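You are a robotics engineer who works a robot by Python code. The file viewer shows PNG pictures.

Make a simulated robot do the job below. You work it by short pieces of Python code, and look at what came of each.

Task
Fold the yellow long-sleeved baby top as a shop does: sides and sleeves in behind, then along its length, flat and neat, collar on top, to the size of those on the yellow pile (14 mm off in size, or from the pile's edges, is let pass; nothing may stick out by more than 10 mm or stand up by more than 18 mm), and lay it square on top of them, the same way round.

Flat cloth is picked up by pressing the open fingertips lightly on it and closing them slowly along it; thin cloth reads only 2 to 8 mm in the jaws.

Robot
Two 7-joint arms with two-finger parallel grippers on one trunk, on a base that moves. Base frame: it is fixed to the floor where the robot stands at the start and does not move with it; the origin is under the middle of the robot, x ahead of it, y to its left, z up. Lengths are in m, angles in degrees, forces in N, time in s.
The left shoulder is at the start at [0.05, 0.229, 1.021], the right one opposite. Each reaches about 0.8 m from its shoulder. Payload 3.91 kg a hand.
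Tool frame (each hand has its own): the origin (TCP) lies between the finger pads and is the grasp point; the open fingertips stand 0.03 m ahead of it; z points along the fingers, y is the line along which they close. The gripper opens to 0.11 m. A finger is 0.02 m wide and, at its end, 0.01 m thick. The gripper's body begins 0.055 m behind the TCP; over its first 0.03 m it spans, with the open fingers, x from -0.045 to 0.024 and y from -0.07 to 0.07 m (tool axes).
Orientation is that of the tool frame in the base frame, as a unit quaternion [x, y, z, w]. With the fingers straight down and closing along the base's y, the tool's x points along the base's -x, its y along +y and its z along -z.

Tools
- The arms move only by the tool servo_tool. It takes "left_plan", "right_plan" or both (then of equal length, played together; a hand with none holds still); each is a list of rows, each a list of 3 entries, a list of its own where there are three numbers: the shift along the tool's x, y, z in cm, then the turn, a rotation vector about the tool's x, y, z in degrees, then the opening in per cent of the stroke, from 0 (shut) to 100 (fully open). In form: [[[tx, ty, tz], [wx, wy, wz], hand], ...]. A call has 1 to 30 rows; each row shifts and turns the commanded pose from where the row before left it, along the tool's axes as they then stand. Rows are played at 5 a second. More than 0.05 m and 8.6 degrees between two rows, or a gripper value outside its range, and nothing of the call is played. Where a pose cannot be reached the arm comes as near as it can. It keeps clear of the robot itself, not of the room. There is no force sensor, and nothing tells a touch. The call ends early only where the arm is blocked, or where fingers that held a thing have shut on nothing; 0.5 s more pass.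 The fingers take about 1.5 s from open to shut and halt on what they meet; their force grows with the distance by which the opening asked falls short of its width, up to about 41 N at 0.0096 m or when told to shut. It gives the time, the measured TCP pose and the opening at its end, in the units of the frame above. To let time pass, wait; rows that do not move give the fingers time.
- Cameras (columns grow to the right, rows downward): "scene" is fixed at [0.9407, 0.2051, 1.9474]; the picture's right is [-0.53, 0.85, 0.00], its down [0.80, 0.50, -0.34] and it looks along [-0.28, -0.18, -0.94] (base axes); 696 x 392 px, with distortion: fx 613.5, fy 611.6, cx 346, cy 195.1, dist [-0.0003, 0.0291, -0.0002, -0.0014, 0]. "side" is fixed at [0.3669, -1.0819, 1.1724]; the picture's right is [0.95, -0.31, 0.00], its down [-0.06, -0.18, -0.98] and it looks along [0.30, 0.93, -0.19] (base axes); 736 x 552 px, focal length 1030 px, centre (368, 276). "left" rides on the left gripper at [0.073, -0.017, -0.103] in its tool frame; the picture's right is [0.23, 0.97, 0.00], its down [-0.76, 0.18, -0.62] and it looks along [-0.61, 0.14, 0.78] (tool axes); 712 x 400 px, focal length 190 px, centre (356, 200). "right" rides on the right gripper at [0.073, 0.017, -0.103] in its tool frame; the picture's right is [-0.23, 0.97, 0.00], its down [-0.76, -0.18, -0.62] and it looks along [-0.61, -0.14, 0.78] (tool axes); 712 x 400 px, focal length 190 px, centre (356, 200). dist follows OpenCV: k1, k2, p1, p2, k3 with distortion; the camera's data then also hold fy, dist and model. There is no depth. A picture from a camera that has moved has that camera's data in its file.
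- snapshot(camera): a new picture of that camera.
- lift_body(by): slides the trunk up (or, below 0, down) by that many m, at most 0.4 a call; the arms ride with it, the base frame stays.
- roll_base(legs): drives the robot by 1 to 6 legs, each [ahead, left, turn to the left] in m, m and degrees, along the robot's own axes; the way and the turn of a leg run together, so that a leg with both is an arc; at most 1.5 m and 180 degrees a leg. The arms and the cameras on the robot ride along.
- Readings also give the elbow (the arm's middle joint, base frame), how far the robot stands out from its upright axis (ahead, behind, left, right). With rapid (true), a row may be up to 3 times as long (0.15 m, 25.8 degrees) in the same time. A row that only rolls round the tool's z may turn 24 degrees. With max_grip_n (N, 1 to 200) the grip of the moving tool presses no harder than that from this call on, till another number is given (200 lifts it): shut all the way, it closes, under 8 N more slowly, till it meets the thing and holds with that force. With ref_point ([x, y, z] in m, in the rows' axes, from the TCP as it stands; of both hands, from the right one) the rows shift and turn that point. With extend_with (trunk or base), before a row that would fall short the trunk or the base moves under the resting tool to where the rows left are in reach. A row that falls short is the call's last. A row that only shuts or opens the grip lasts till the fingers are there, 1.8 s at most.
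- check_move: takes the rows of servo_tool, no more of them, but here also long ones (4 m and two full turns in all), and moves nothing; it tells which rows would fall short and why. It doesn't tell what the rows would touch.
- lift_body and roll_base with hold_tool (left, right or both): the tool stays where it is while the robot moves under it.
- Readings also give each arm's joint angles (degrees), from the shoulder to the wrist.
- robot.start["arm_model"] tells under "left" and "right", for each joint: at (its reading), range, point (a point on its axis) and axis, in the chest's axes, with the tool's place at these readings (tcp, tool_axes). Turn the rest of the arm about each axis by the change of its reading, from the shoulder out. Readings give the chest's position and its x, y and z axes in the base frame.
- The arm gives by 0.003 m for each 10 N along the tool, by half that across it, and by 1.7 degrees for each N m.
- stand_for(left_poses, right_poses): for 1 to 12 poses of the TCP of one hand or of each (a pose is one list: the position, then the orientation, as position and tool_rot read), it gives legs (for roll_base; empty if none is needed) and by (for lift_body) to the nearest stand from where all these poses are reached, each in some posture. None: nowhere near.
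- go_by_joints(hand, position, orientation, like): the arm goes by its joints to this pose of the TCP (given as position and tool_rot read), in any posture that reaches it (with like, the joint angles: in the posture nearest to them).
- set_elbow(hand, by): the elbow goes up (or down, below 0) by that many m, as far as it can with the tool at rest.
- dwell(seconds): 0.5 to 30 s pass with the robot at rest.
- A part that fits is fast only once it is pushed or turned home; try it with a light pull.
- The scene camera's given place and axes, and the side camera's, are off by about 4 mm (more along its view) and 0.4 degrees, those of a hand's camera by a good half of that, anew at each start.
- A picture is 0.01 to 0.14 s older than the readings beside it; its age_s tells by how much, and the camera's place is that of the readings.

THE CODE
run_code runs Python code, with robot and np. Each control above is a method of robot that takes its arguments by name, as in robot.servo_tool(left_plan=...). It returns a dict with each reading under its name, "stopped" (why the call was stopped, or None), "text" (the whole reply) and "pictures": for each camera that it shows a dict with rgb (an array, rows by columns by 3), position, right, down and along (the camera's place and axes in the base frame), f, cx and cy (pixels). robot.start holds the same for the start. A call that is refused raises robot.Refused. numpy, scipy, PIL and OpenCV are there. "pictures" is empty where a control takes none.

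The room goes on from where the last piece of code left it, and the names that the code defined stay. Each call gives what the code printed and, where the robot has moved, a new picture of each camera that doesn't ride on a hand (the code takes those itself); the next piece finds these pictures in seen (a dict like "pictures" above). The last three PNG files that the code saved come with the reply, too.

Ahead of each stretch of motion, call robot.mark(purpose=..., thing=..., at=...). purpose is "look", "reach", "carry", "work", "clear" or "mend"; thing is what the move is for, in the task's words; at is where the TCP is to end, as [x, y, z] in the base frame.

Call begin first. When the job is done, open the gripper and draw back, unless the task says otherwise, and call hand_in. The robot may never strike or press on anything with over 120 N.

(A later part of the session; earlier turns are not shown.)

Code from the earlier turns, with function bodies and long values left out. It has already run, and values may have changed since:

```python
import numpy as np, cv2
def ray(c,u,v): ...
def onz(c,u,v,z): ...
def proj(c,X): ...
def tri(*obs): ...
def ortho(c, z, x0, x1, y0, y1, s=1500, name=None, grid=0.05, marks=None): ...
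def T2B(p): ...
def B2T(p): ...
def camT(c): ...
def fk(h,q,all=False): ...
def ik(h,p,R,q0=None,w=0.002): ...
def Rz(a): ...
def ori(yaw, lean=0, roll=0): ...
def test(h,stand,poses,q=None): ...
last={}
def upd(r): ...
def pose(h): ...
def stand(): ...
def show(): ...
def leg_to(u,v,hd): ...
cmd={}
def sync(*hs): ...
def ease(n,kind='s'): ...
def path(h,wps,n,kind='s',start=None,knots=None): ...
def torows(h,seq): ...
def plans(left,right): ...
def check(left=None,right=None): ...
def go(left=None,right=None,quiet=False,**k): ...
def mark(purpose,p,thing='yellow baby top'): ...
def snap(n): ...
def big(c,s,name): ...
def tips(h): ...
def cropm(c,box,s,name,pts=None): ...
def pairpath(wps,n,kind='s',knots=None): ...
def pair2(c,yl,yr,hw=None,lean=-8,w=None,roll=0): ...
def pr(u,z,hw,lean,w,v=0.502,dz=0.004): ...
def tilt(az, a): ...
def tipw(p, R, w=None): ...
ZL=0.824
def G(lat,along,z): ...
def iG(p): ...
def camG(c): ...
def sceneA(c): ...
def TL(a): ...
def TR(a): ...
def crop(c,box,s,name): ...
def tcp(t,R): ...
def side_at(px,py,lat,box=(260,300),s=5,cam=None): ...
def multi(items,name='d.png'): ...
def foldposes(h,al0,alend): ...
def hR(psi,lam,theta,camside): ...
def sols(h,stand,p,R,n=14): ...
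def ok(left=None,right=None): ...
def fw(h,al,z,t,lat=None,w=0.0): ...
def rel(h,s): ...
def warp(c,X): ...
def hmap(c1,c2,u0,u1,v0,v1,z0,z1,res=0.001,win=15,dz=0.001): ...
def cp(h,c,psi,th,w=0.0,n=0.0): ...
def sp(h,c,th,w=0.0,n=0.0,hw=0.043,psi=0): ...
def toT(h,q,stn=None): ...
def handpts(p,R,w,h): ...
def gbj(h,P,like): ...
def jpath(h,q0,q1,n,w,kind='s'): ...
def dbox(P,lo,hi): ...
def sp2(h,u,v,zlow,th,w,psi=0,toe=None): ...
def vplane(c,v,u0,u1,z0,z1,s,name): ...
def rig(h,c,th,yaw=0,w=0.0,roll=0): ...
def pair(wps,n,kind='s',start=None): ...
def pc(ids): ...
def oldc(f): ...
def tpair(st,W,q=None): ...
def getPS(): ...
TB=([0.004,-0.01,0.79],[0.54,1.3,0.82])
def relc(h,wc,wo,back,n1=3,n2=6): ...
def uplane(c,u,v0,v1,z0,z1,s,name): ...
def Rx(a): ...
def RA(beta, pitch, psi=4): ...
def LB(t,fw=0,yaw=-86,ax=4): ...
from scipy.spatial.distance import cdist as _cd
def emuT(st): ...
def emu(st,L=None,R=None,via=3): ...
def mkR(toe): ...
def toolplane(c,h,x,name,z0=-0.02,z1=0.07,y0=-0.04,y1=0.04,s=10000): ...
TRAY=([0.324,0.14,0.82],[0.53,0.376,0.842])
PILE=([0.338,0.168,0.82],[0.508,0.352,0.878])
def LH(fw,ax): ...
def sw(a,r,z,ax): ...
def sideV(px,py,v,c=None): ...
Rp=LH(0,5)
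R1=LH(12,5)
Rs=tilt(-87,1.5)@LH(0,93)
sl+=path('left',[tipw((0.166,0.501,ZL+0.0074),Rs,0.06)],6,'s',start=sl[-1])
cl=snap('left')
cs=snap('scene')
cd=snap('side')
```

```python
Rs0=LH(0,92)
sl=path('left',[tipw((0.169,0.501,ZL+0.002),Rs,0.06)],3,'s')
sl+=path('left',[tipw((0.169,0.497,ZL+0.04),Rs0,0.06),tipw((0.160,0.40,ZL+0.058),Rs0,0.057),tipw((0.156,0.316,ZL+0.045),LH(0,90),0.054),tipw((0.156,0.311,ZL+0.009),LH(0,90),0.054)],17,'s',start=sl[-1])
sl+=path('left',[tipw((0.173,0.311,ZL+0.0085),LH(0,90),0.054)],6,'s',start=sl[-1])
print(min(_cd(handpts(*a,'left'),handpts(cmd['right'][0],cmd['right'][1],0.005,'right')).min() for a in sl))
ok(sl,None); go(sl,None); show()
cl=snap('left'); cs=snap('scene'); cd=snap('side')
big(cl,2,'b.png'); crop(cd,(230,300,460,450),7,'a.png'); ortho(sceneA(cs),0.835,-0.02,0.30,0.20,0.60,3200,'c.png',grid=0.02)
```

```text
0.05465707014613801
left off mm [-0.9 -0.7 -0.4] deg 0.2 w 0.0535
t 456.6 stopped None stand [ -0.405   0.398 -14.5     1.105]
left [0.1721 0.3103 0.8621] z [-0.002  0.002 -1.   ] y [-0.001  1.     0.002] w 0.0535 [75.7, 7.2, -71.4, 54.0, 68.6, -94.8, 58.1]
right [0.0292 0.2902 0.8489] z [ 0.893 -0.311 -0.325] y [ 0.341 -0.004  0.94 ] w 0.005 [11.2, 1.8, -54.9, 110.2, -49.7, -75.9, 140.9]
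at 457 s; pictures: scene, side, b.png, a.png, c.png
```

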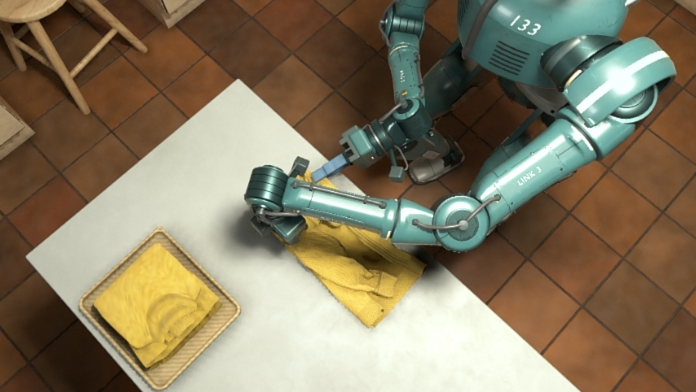

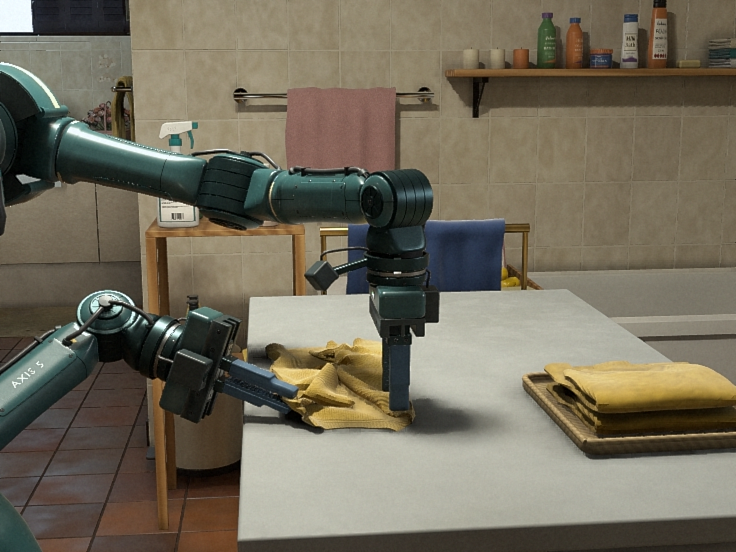

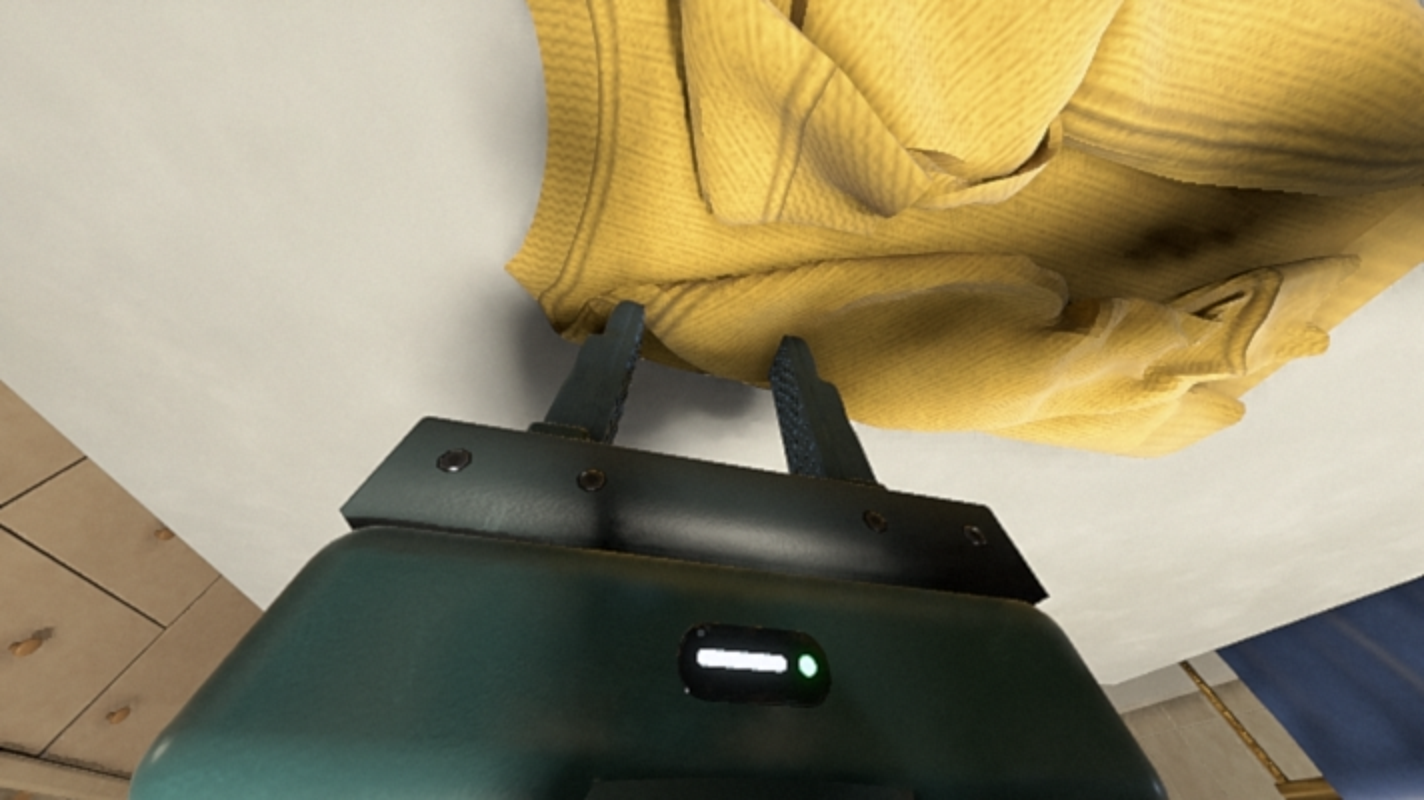

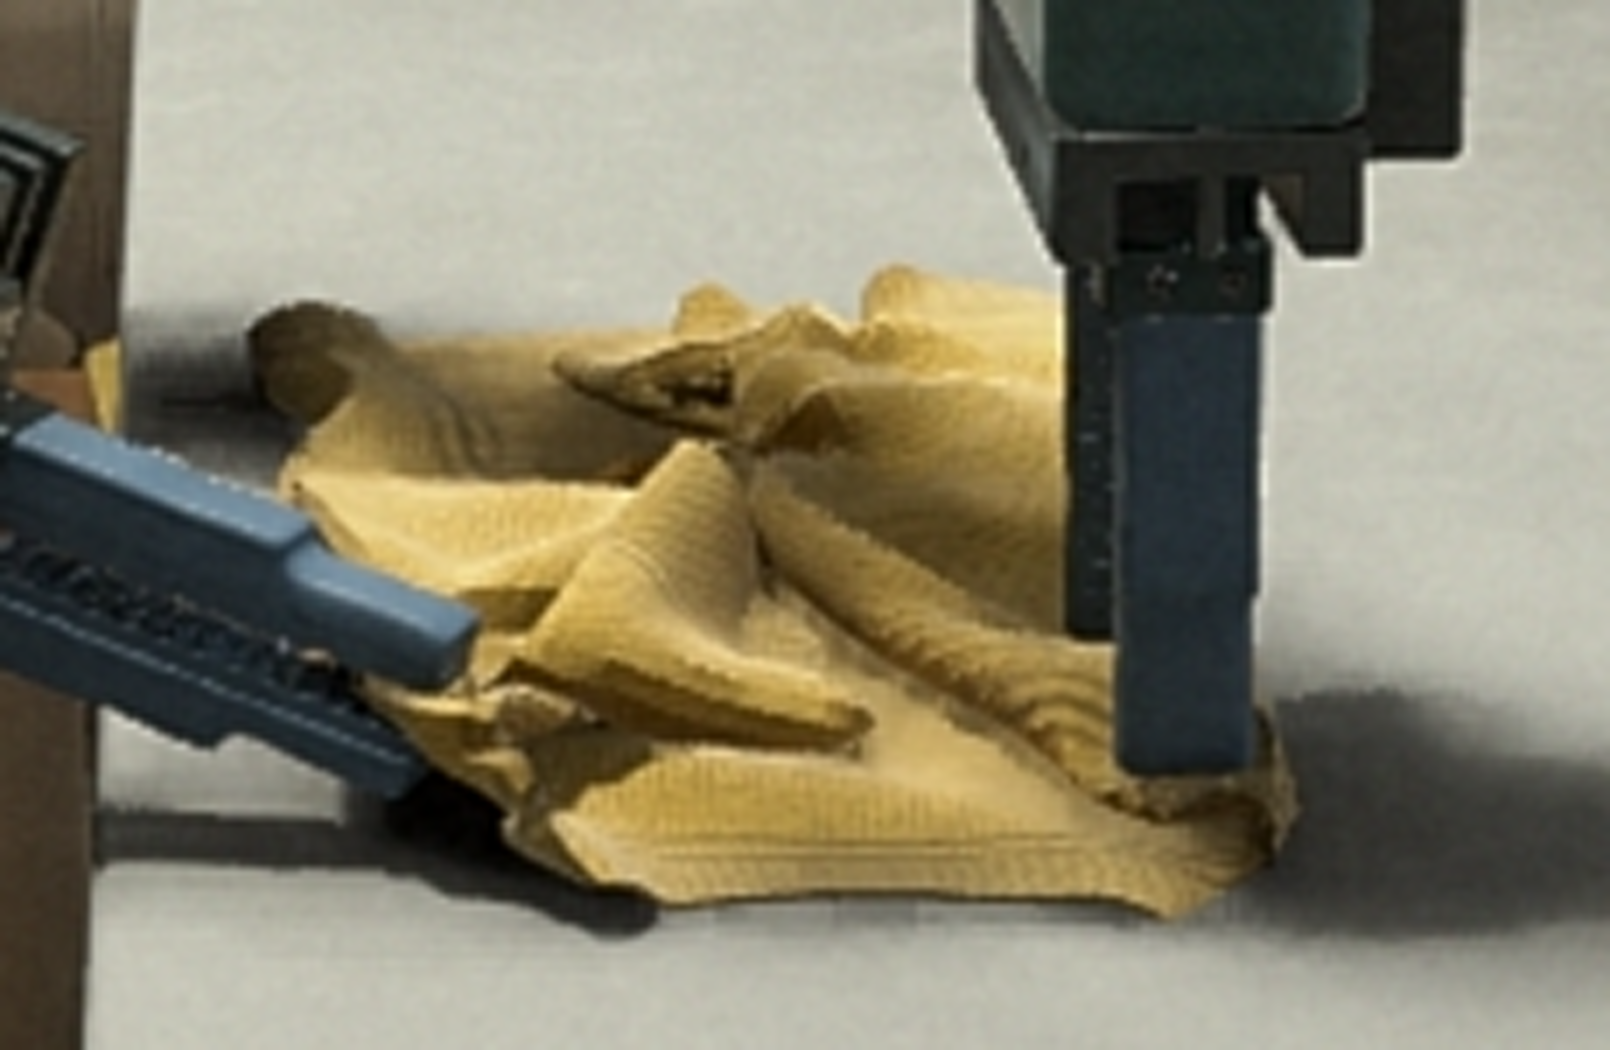

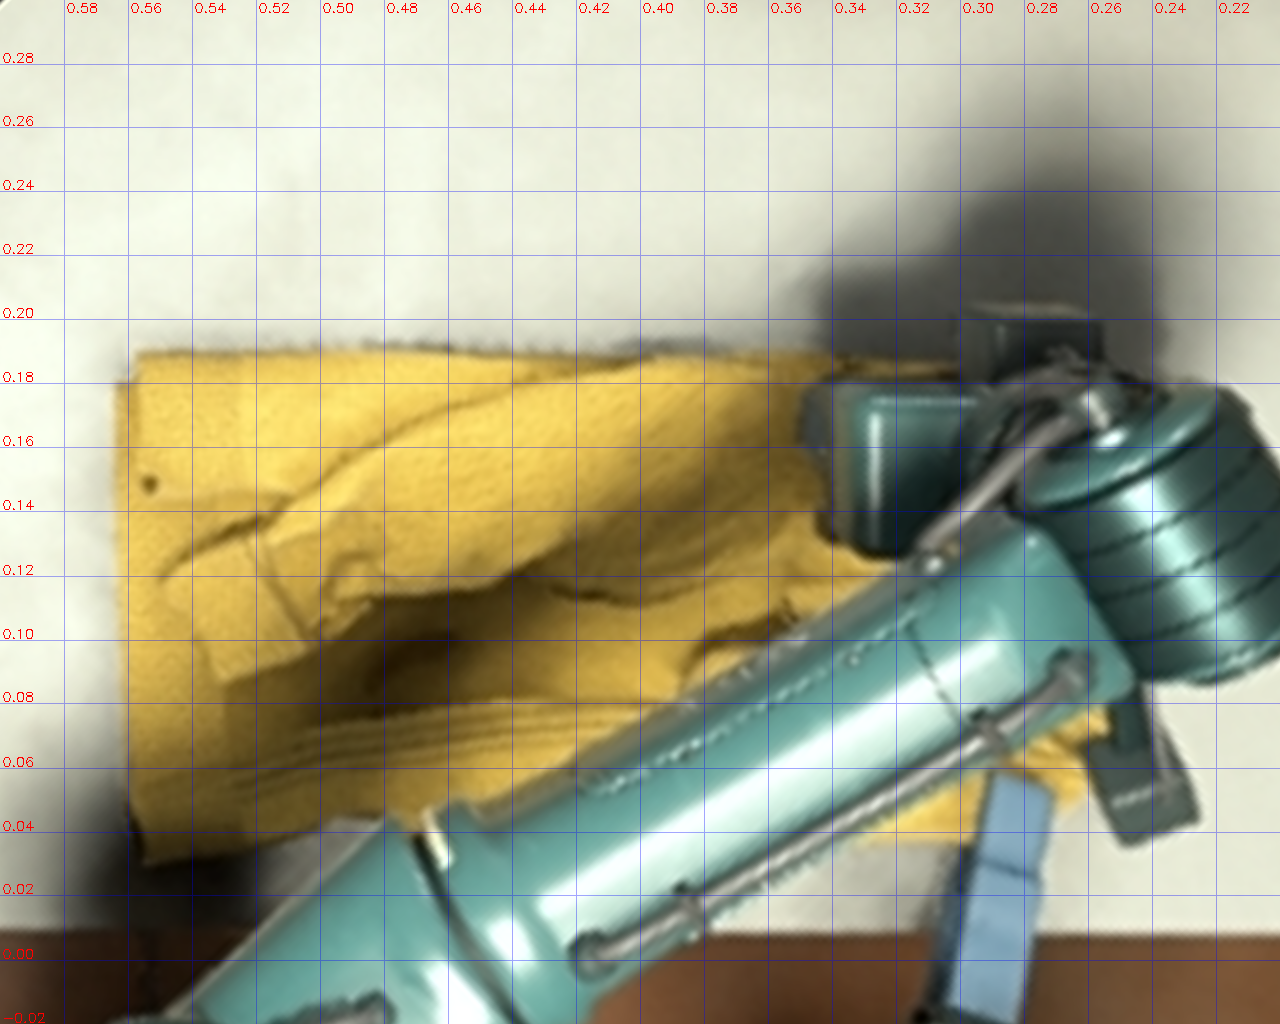

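```python
sl=path('left',[tipw((0.173,0.311,ZL+0.003),LH(0,90),0.054)],3,'s')
sl+=path('left',[tipw((0.173,0.306,ZL+0.035),LH(0,90),0.05),tipw((0.173,0.264,ZL+0.042),LH(2,90),0.038)],9,'s',start=sl[-1])
ok(sl,None); mark('reach',(0.173,0.28,0.858),'far shoulder of the yellow baby top'); go(sl,None); show()
cl=snap('left'); cs=snap('scene'); cd=snap('side')
ortho(cl,0.83,0.04,0.22,0.20,0.42,5000,'b.png',grid=0.01); crop(cd,(230,300,460,450),7,'a.png'); ortho(sceneA(cs),0.835,-0.02,0.30,0.20,0.60,3200,'c.png',grid=0.02)
pc([96,99,101,102])
```

```text
left off mm [-1.9 -0.7 -0.5] deg 0.2 w 0.0395
t 459.5 stopped None stand [ -0.405   0.398 -14.5     1.105]
left [0.1711 0.2623 0.8955] z [ 0.002  0.034 -0.999] y [0.001 0.999 0.034] w 0.0395 [81.3, -4.8, -70.8, 38.3, 67.7, -96.8, 55.0]
right [0.0293 0.2903 0.849 ] z [ 0.893 -0.311 -0.325] y [ 0.341 -0.004  0.94 ] w 0.005 [11.2, 1.8, -54.9, 110.2, -49.7, -75.9, 140.9]
#--- 96
s0=path('left',[fw('left',0.27,0.085,38,0.052,0.006),fw('left',0.190,0.066,32,0.050),fw('left',0.178,0.040,31,0.050),fw('left',0.178,0.019,31,0.050)],15,'s')
s1=path('right',[fw('right',0.27,0.085,38,-0.060,0.006),fw('right',0.192,0.066,33,-0.060),fw('right',0.181,0.040,32,-0.060),fw('right',0.181,0.019,32,-0.060)],15,'s')
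s0+=path('left',[fw('left',0.178,0.0175,31,0.050)],2,'l',start=s0[-1]); s1+=path('right',[fw('right',0.181,0.0175,32,-0.060)],2,'l',start=s1[-1])
ok(s0,s1); mark('work',s1[-1][0],'fold of the yellow baby top'); r=go(s0,s1); show()
s0=path('left',[fw('left',0.184,0.062,31,0.050)],5,'s'); s1=path('right',[fw('right',0.187,0.062,32,-0.060)],5,'s')
r=go(s0,s1)

#--- 99
L0=ori(94); pc=G(0.012,0.207,ZL+0.007)
s1=path('right',[fw('right',0.26,0.10,36,-0.10,0.02),tipw((-0.06,0.25,0.96),tilt(10,50)@ori(-100,-15),0.08)],15,'s')
s0=[cmd['left']]*2+path('left',[tipw(G(0.030,0.200,ZL+0.058),tilt(ang,14)@ori(94,-10),0.035),tipw(G(0.012,0.207,ZL+0.036),L0,0.048),tipw(pc,L0,0.048)],13,'s',knots=[0.38,0.76,1])
ok(s0,s1); mark('reach',s0[-1][0],'folded yellow baby top'); r=go(s0,s1)
s0=path('left',[tipw((0.145,0.455,pc[2]),ori(58)),tipw((0.118,0.375,pc[2]),ori(18)),tipw((0.085,0.33,pc[2]),ori(2.5)),tipw((0.062,0.322,pc[2]),ori(1.5))],22,'s',knots=[0.33,0.69,0.9,1])
print(np.round(iG(pose('left')[0]),4),pose('left')[0][2]-0.03-ZL)
ok(s0); mark('carry',s0[-1][0],'folded yellow baby top'); r=go(s0); show()

#--- 101
s1=path('right',[fw('right',0.26,0.10,36,-0.11,0.03),rest],15,'s')
s0=[cmd['left']]*2+path('left',[tipw(G(0.030,0.200,ZL+0.058),tilt(ang,14)@ori(94,-10),0.035),tipw(G(0.012,0.207,ZL+0.036),L0,0.048),tipw(pc,L0,0.048)],13,'s',knots=[0.38,0.76,1])
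ok(s0,s1); mark('reach',s0[-1][0],'folded yellow baby top'); r=go(s0,s1)
s0=path('left',[tipw((0.145,0.455,pc[2]),ori(58)),tipw((0.118,0.375,pc[2]),ori(18)),tipw((0.085,0.33,pc[2]),ori(2.5)),tipw((0.062,0.322,pc[2]),ori(1.5))],22,'s',knots=[0.33,0.69,0.9,1])
print(np.round(iG(pose('left')[0]),4),pose('left')[0][2]-0.03-ZL)
print(robot.check_move(**plans(s0,None))['text'])

#--- 102
zp=ZL+0.0115
s0=path('left',[tipw(G(0.012,0.207,zp),L0)],1,'l')
s0+=path('left',[tipw((0.145,0.455,zp),ori(58)),tipw((0.118,0.375,zp),ori(18)),tipw((0.085,0.33,zp),ori(2.5)),tipw((0.062,0.322,zp),ori(1.5))],22,'s',knots=[0.33,0.69,0.9,1],start=s0[-1])
ok(s0); mark('carry',s0[-1][0],'folded yellow baby top'); r=go(s0); show()
at 460 s; pictures: scene, side, b.png, a.png, c.png
```

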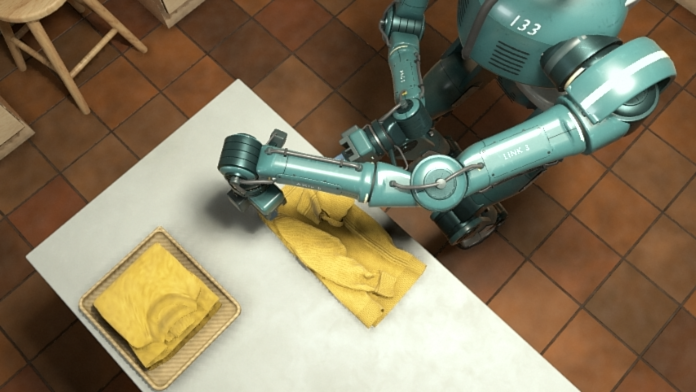

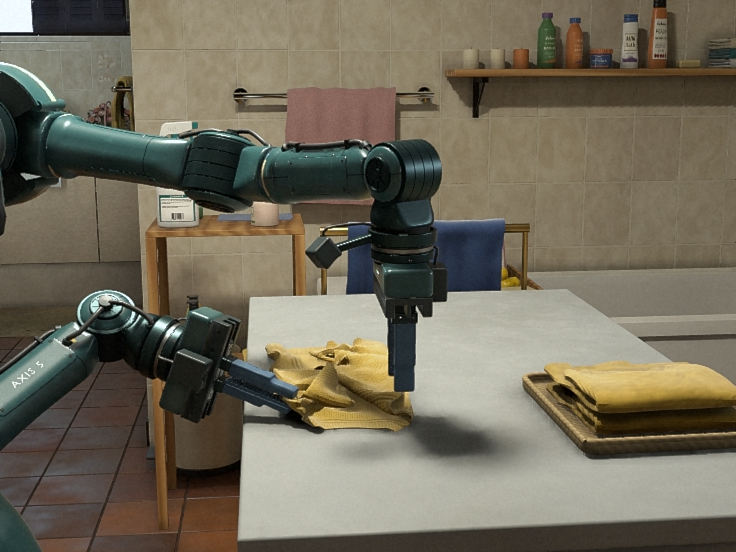

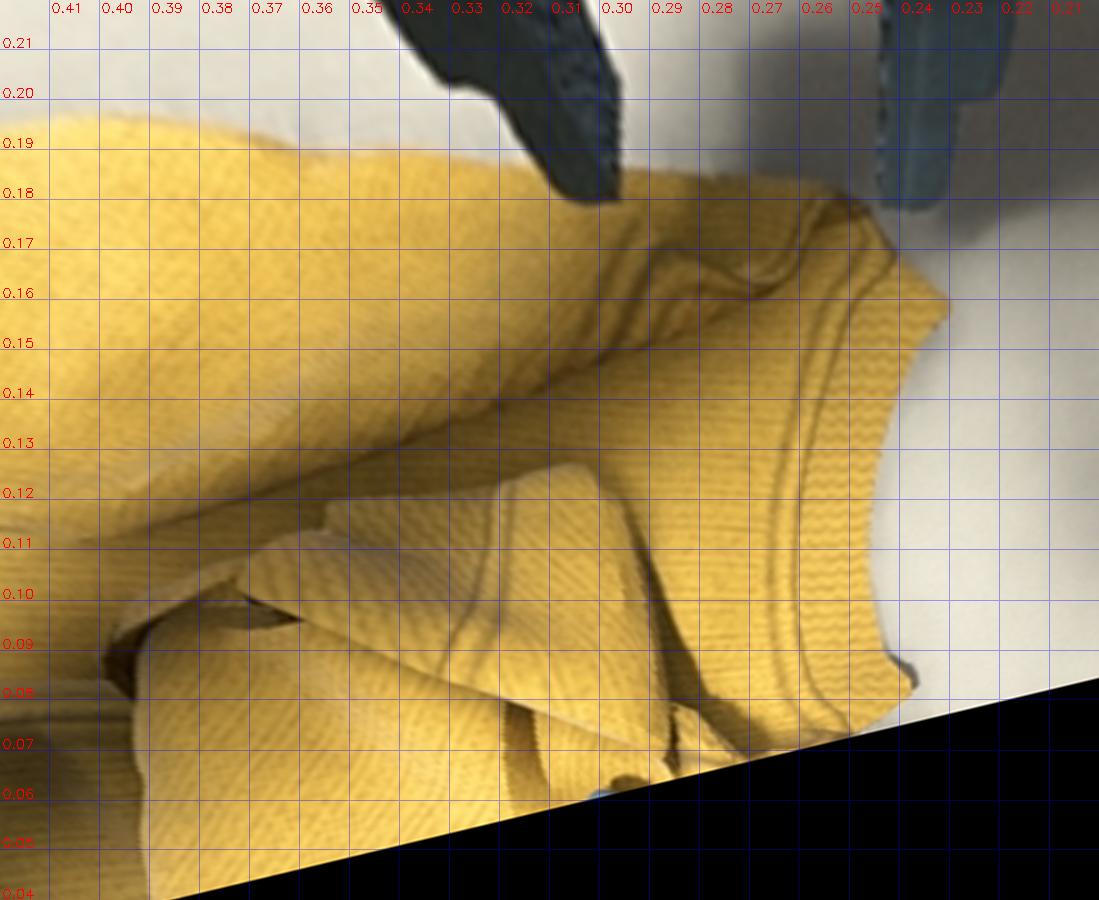

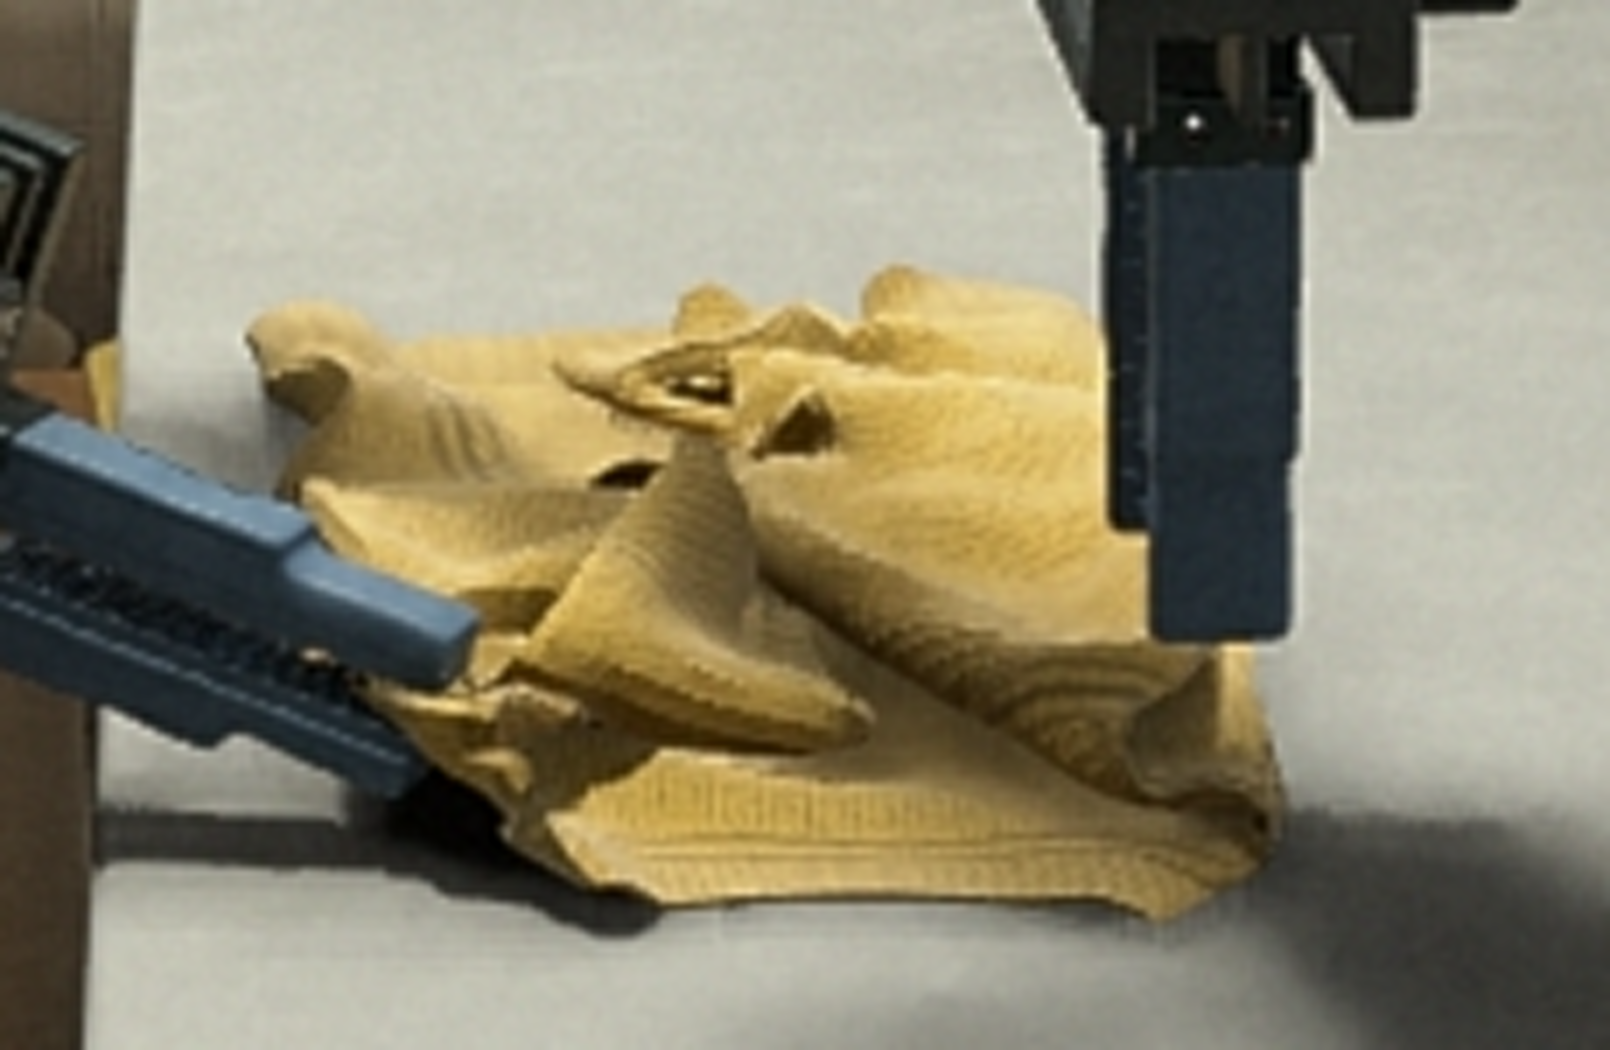

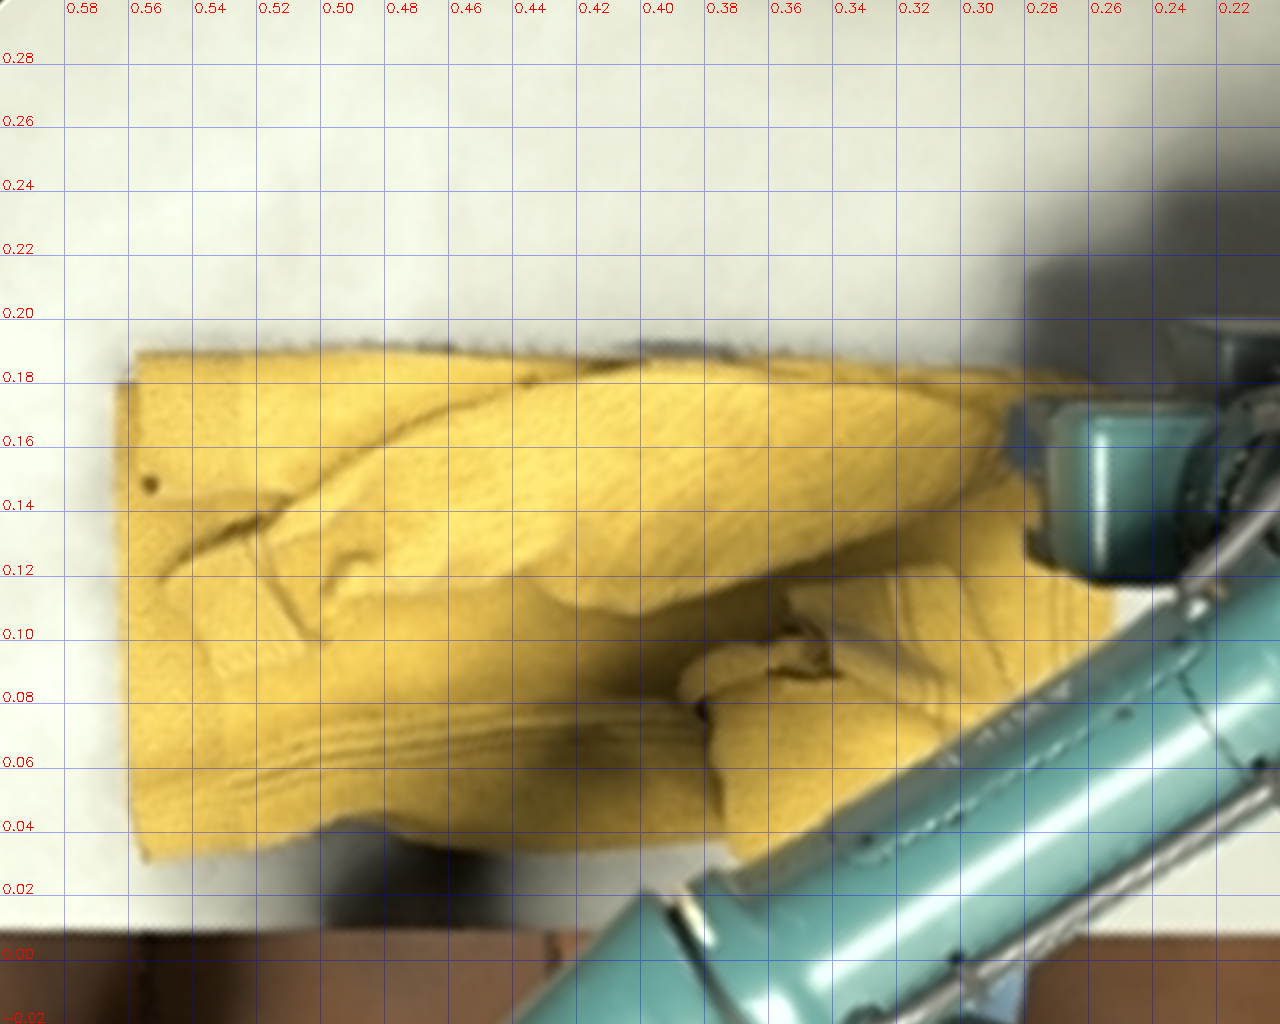

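```python
def LS(t,fw=0,ax=90): return tilt(90,t)@tilt(0,fw)@LH(0,ax)
sl=path('left',[tipw((0.174,0.2545,ZL+0.018),LS(4,4),0.041),tipw((0.174,0.2545,ZL+0.0036),LS(5,4),0.041)],6,'s')
sl+=path('left',[tipw((0.174,0.2725,ZL+0.0042),LS(8,4),0.004)],10,'l',start=sl[-1]); sl+=[(sl[-1][0],sl[-1][1],0.0)]
ok(sl,None); go(sl,None); show()
cl=snap('left'); cs=snap('scene'); cd=snap('side')
crop(cl,(200,20,500,230),4,'b.png'); crop(cd,(230,300,460,450),7,'a.png')
```

```text
left off mm [-1.2 -1.1  1. ] deg 0.2 w 0.0034
t 463.9 stopped None stand [ -0.405   0.398 -14.5     1.105]
left [0.1707 0.2672 0.8588] z [ 0.068  0.141 -0.988] y [0.001 0.99  0.142] w 0.0034 [78.5, -6.7, -74.7, 37.1, 62.3, -95.3, 56.0]
right [0.0291 0.2902 0.849 ] z [ 0.893 -0.311 -0.325] y [ 0.341 -0.004  0.94 ] w 0.005 [11.2, 1.8, -54.9, 110.2, -49.7, -75.9, 140.9]
at 464 s; pictures: scene, side, b.png, a.png
```

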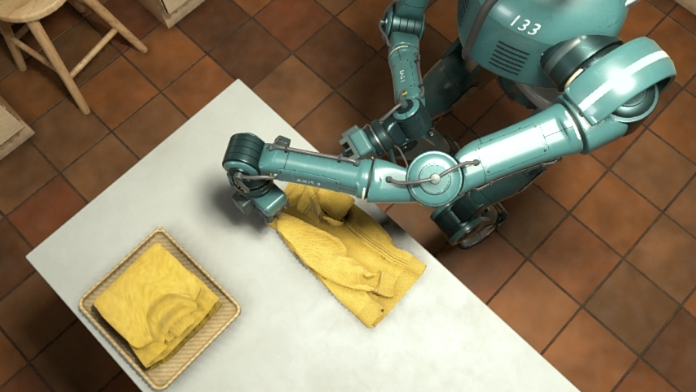

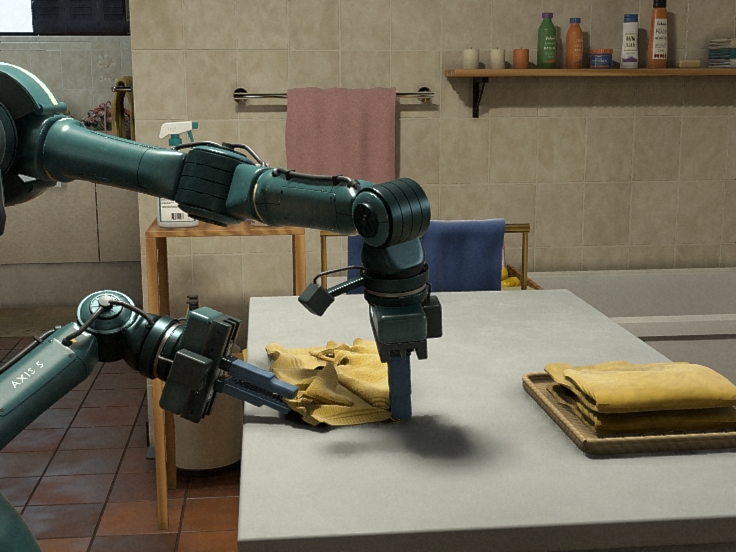

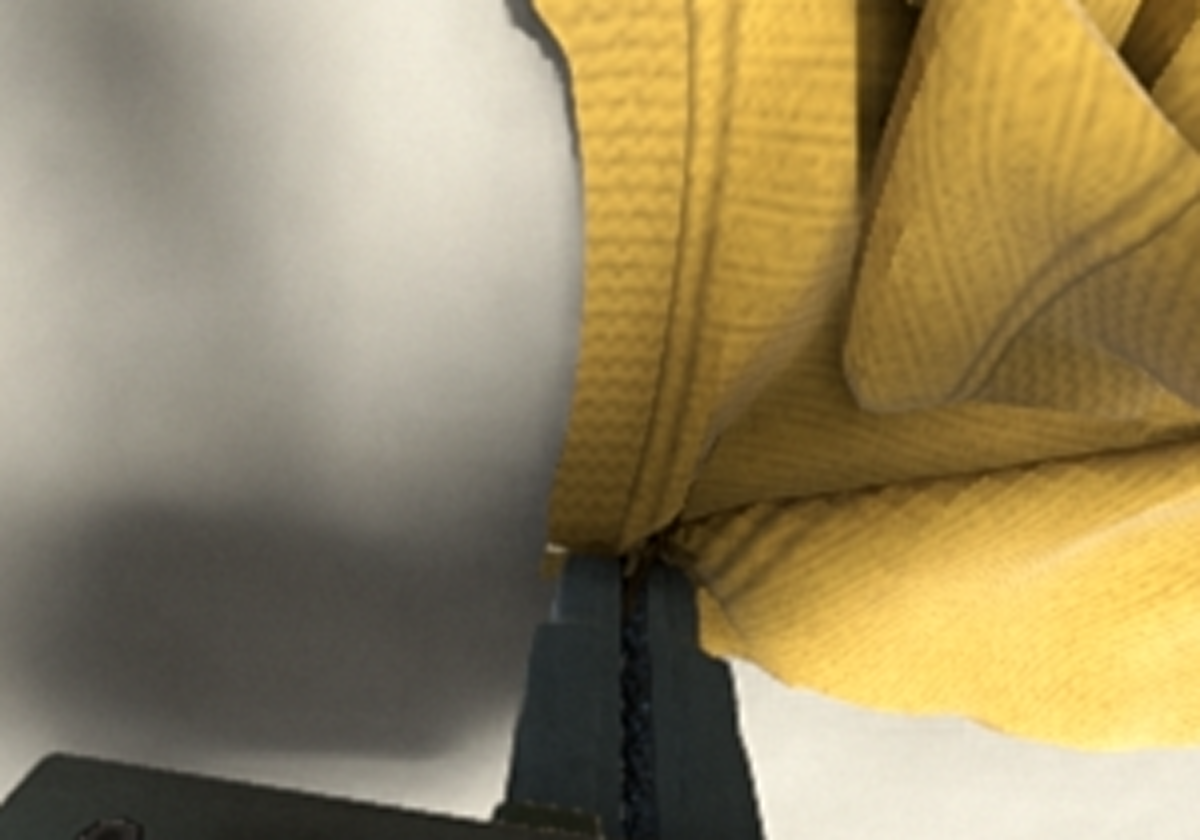

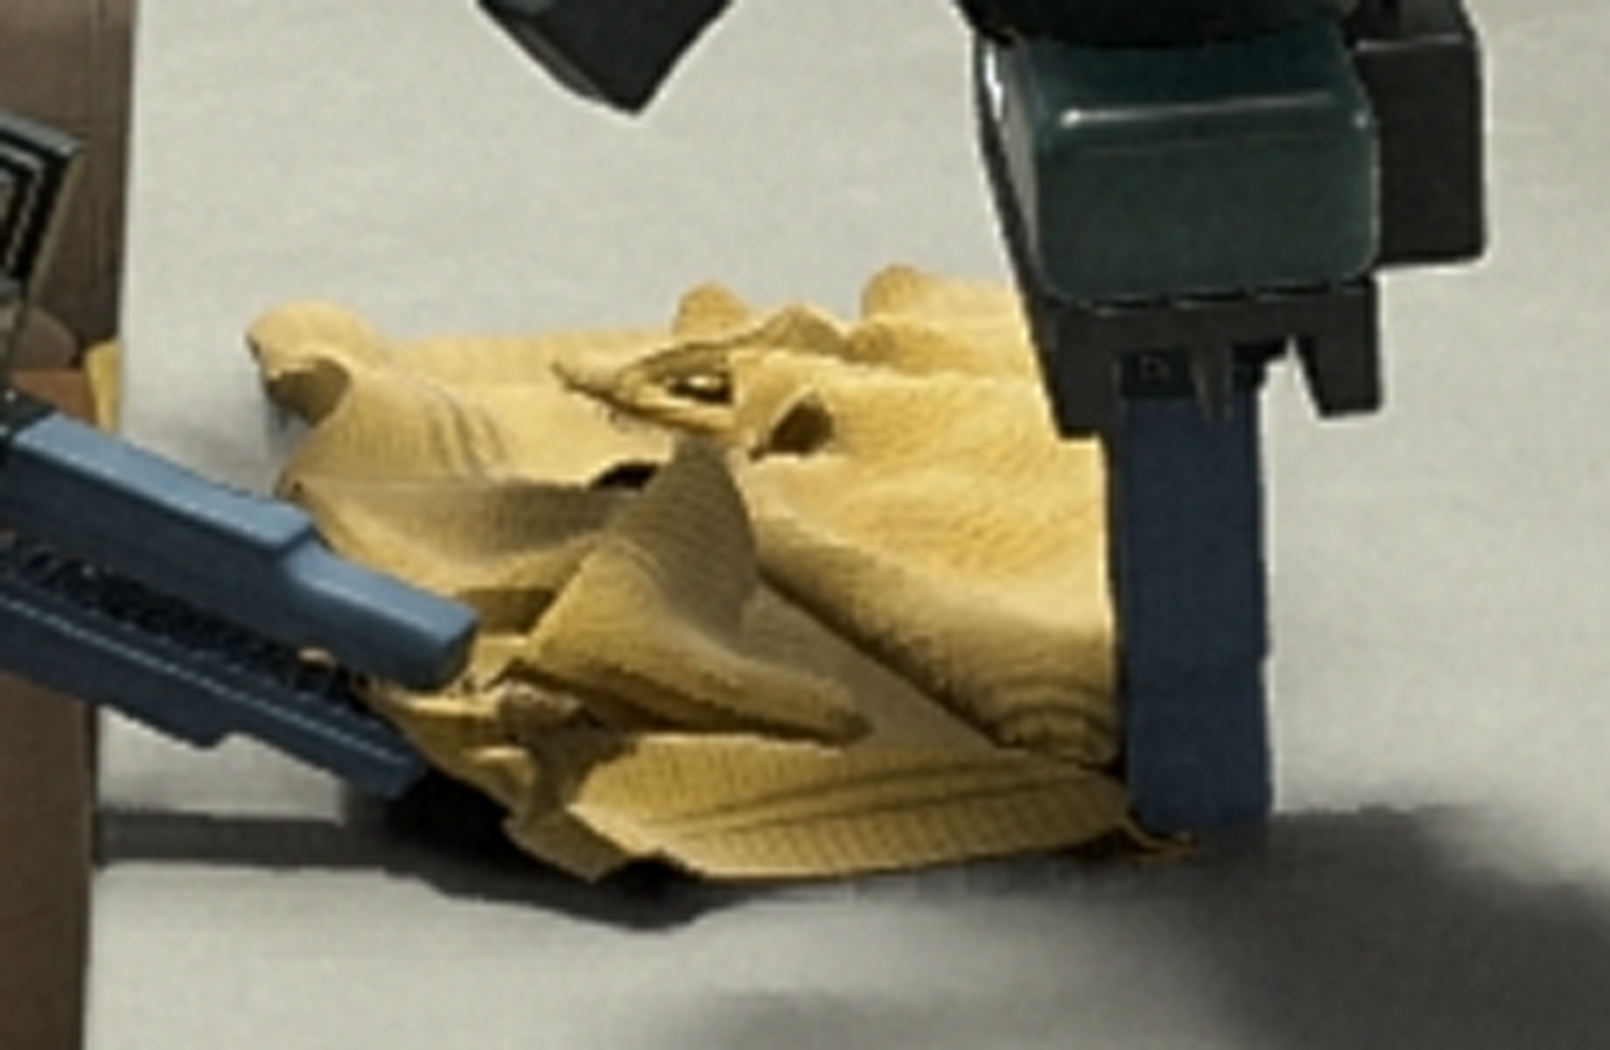

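```python
import inspect
show()
cs=snap('scene'); cd=snap('side')
ortho(sceneA(cs),0.835,-0.02,0.30,0.20,0.60,3200,'a.png')
crop(cd,(230,300,460,450),7,'b.png')
cl=snap('left'); big(cl,'c.png') if False else None
```

```text
t 463.9 stopped None stand [ -0.405   0.398 -14.5     1.105]
left [0.1707 0.2672 0.8588] z [ 0.068  0.141 -0.988] y [0.001 0.99  0.142] w 0.0034 [78.5, -6.7, -74.7, 37.1, 62.3, -95.3, 56.0]
right [0.0291 0.2902 0.849 ] z [ 0.893 -0.311 -0.325] y [ 0.341 -0.004  0.94 ] w 0.005 [11.2, 1.8, -54.9, 110.2, -49.7, -75.9, 140.9]
at 464 s; pictures: a.png, b.png
```

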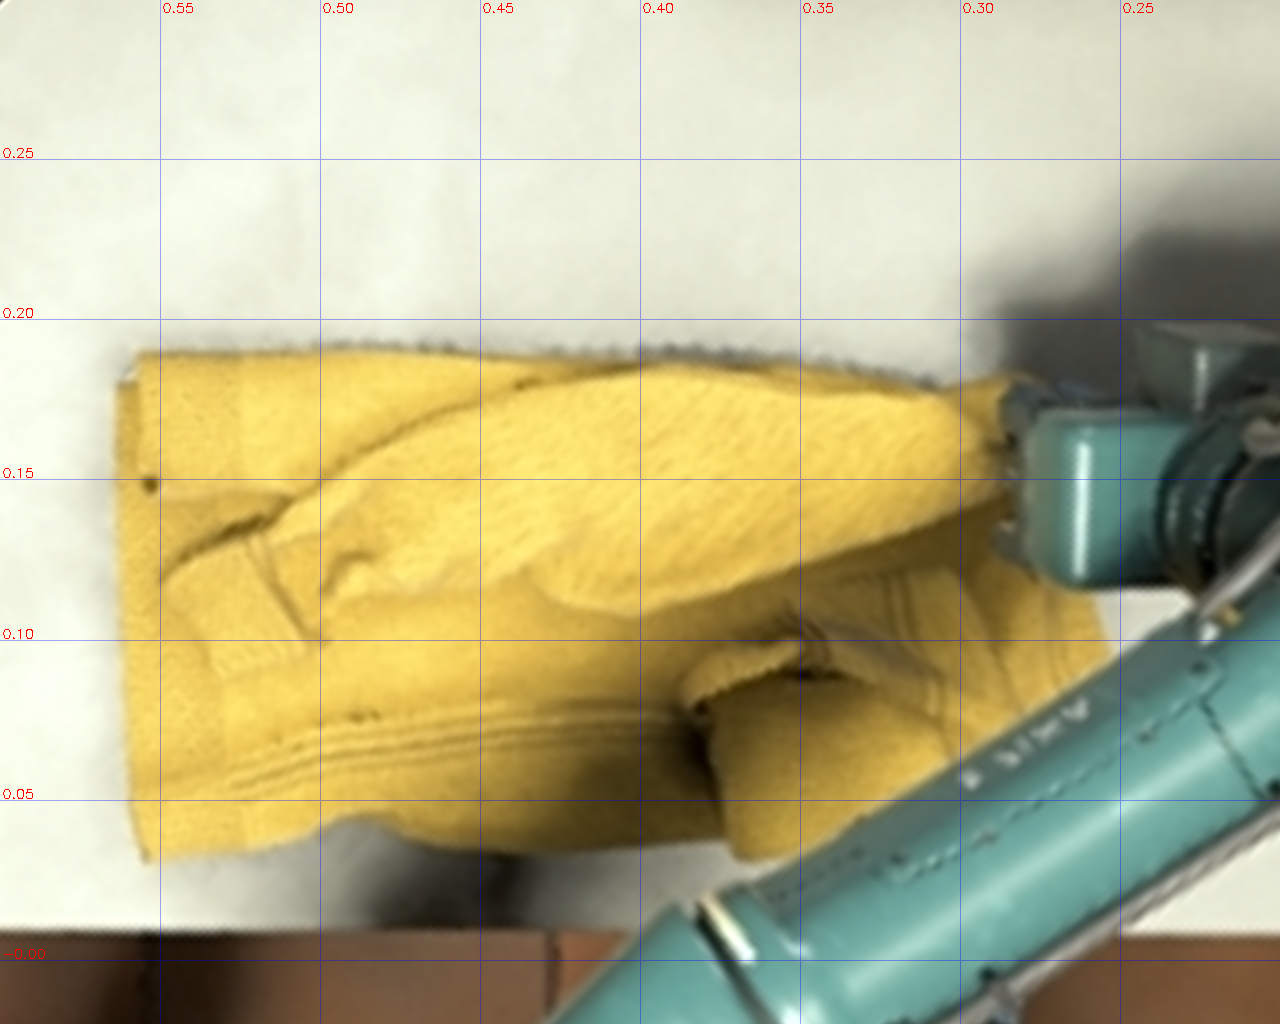

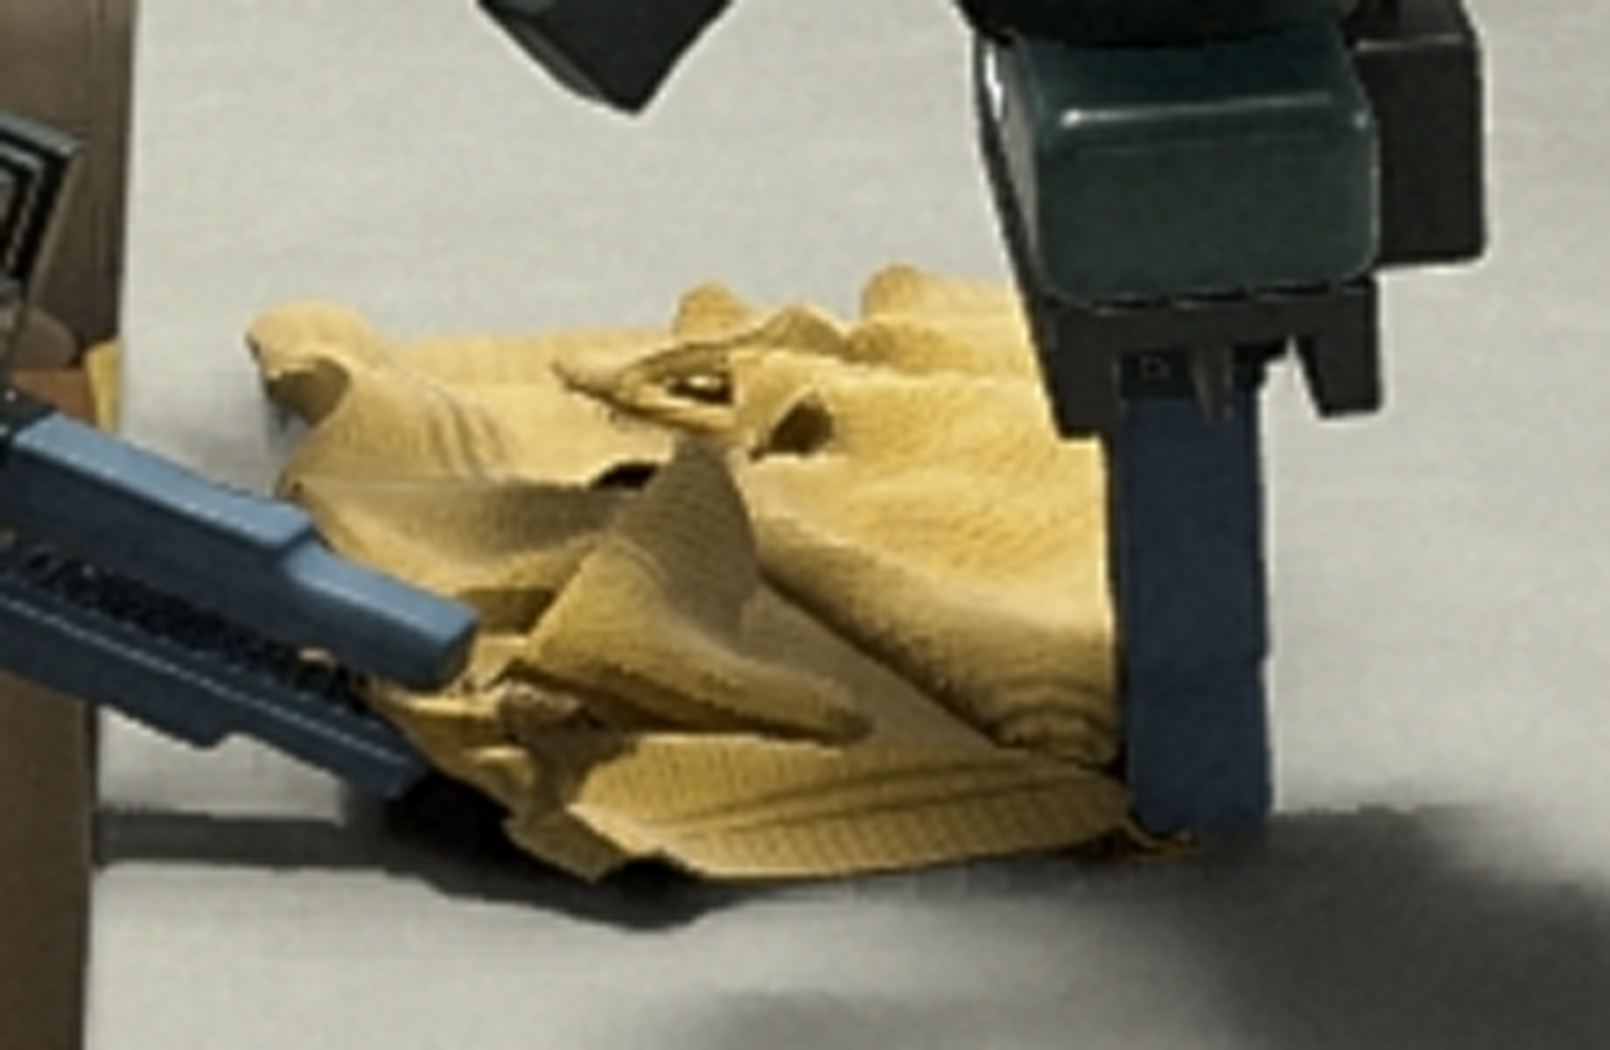

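```python
print(cmd['left'][2],cmd['right'][2],TB,TRAY,PILE)
WR=[tipw((0.055,0.297,0.875),RA(148,12,-14)),tipw((0.052,0.345,0.915),RA(110,6,-4)),tipw((0.051,0.400,0.926),RA(76,6,8))]
WL=[tipw((0.173,0.288,0.872),LS(14,4)),tipw((0.171,0.338,0.918),LS(2,4)),tipw((0.170,0.400,0.934),LS(-16,4))]
kn=[0.28,0.66,1.0]
SR=path('right',WR,18,'s',knots=kn); SL=path('left',WL,18,'s',knots=kn)
check(SL,SR)
for a,b in zip(SL,SR):
    ta=a[0]+0.03*a[1][:,2]; tb=b[0]+0.03*b[1][:,2]
    PL=handpts(a[0],a[1],0.004,'left');PR=handpts(b[0],b[1],0.005,'right')
    print(np.round(ta,3),np.round(tb,3),'d %.3f'%np.linalg.norm(ta-tb),'tb %.3f %.3f'%(dbox(PL,*TB),dbox(PR,*TB)),'hh %.3f'%np.linalg.norm(PL[:,None]-PR[None],axis=2).min())
```

```text
0.0 0.0 ([0.004, -0.01, 0.79], [0.54, 1.3, 0.82]) ([0.324, 0.14, 0.82], [0.53, 0.376, 0.842]) ([0.338, 0.168, 0.82], [0.508, 0.352, 0.878])
left_plan 18 max step cm 1.5 deg 3.4
right_plan 18 max step cm 1.2 deg 7.9
every row is in reach
[0.174 0.273 0.833] [0.056 0.282 0.844] d 0.119 tb 0.010 0.007 hh 0.077
[0.174 0.274 0.839] [0.056 0.283 0.849] d 0.119 tb 0.016 0.011 hh 0.078
[0.174 0.276 0.847] [0.056 0.286 0.855] d 0.119 tb 0.023 0.017 hh 0.079
[0.173 0.279 0.855] [0.056 0.289 0.861] d 0.118 tb 0.031 0.023 hh 0.082
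[0.173 0.284 0.864] [0.055 0.293 0.868] d 0.118 tb 0.040 0.030 hh 0.086
[0.173 0.288 0.873] [0.055 0.298 0.876] d 0.118 tb 0.049 0.037 hh 0.091
[0.173 0.294 0.883] [0.054 0.304 0.884] d 0.119 tb 0.059 0.045 hh 0.095
[0.172 0.302 0.893] [0.054 0.312 0.893] d 0.119 tb 0.069 0.052 hh 0.098
[0.172 0.312 0.902] [0.053 0.322 0.901] d 0.119 tb 0.080 0.057 hh 0.100
[0.171 0.324 0.911] [0.052 0.332 0.909] d 0.119 tb 0.089 0.063 hh 0.101
[0.171 0.335 0.917] [0.052 0.343 0.914] d 0.119 tb 0.096 0.069 hh 0.103
[0.171 0.346 0.921] [0.052 0.353 0.918] d 0.119 tb 0.100 0.075 hh 0.104
[0.171 0.357 0.925] [0.052 0.363 0.921] d 0.119 tb 0.103 0.081 hh 0.106
[0.17  0.367 0.928] [0.052 0.372 0.923] d 0.119 tb 0.106 0.082 hh 0.107
[0.17  0.377 0.931] [0.051 0.381 0.925] d 0.119 tb 0.107 0.082 hh 0.107
[0.17  0.386 0.932] [0.051 0.388 0.926] d 0.119 tb 0.108 0.082 hh 0.106
[0.17  0.394 0.933] [0.051 0.395 0.926] d 0.119 tb 0.109 0.081 hh 0.106
[0.17  0.4   0.934] [0.051 0.4   0.926] d 0.119 tb 0.109 0.081 hh 0.106
at 464 s; pictures: scene, side
```

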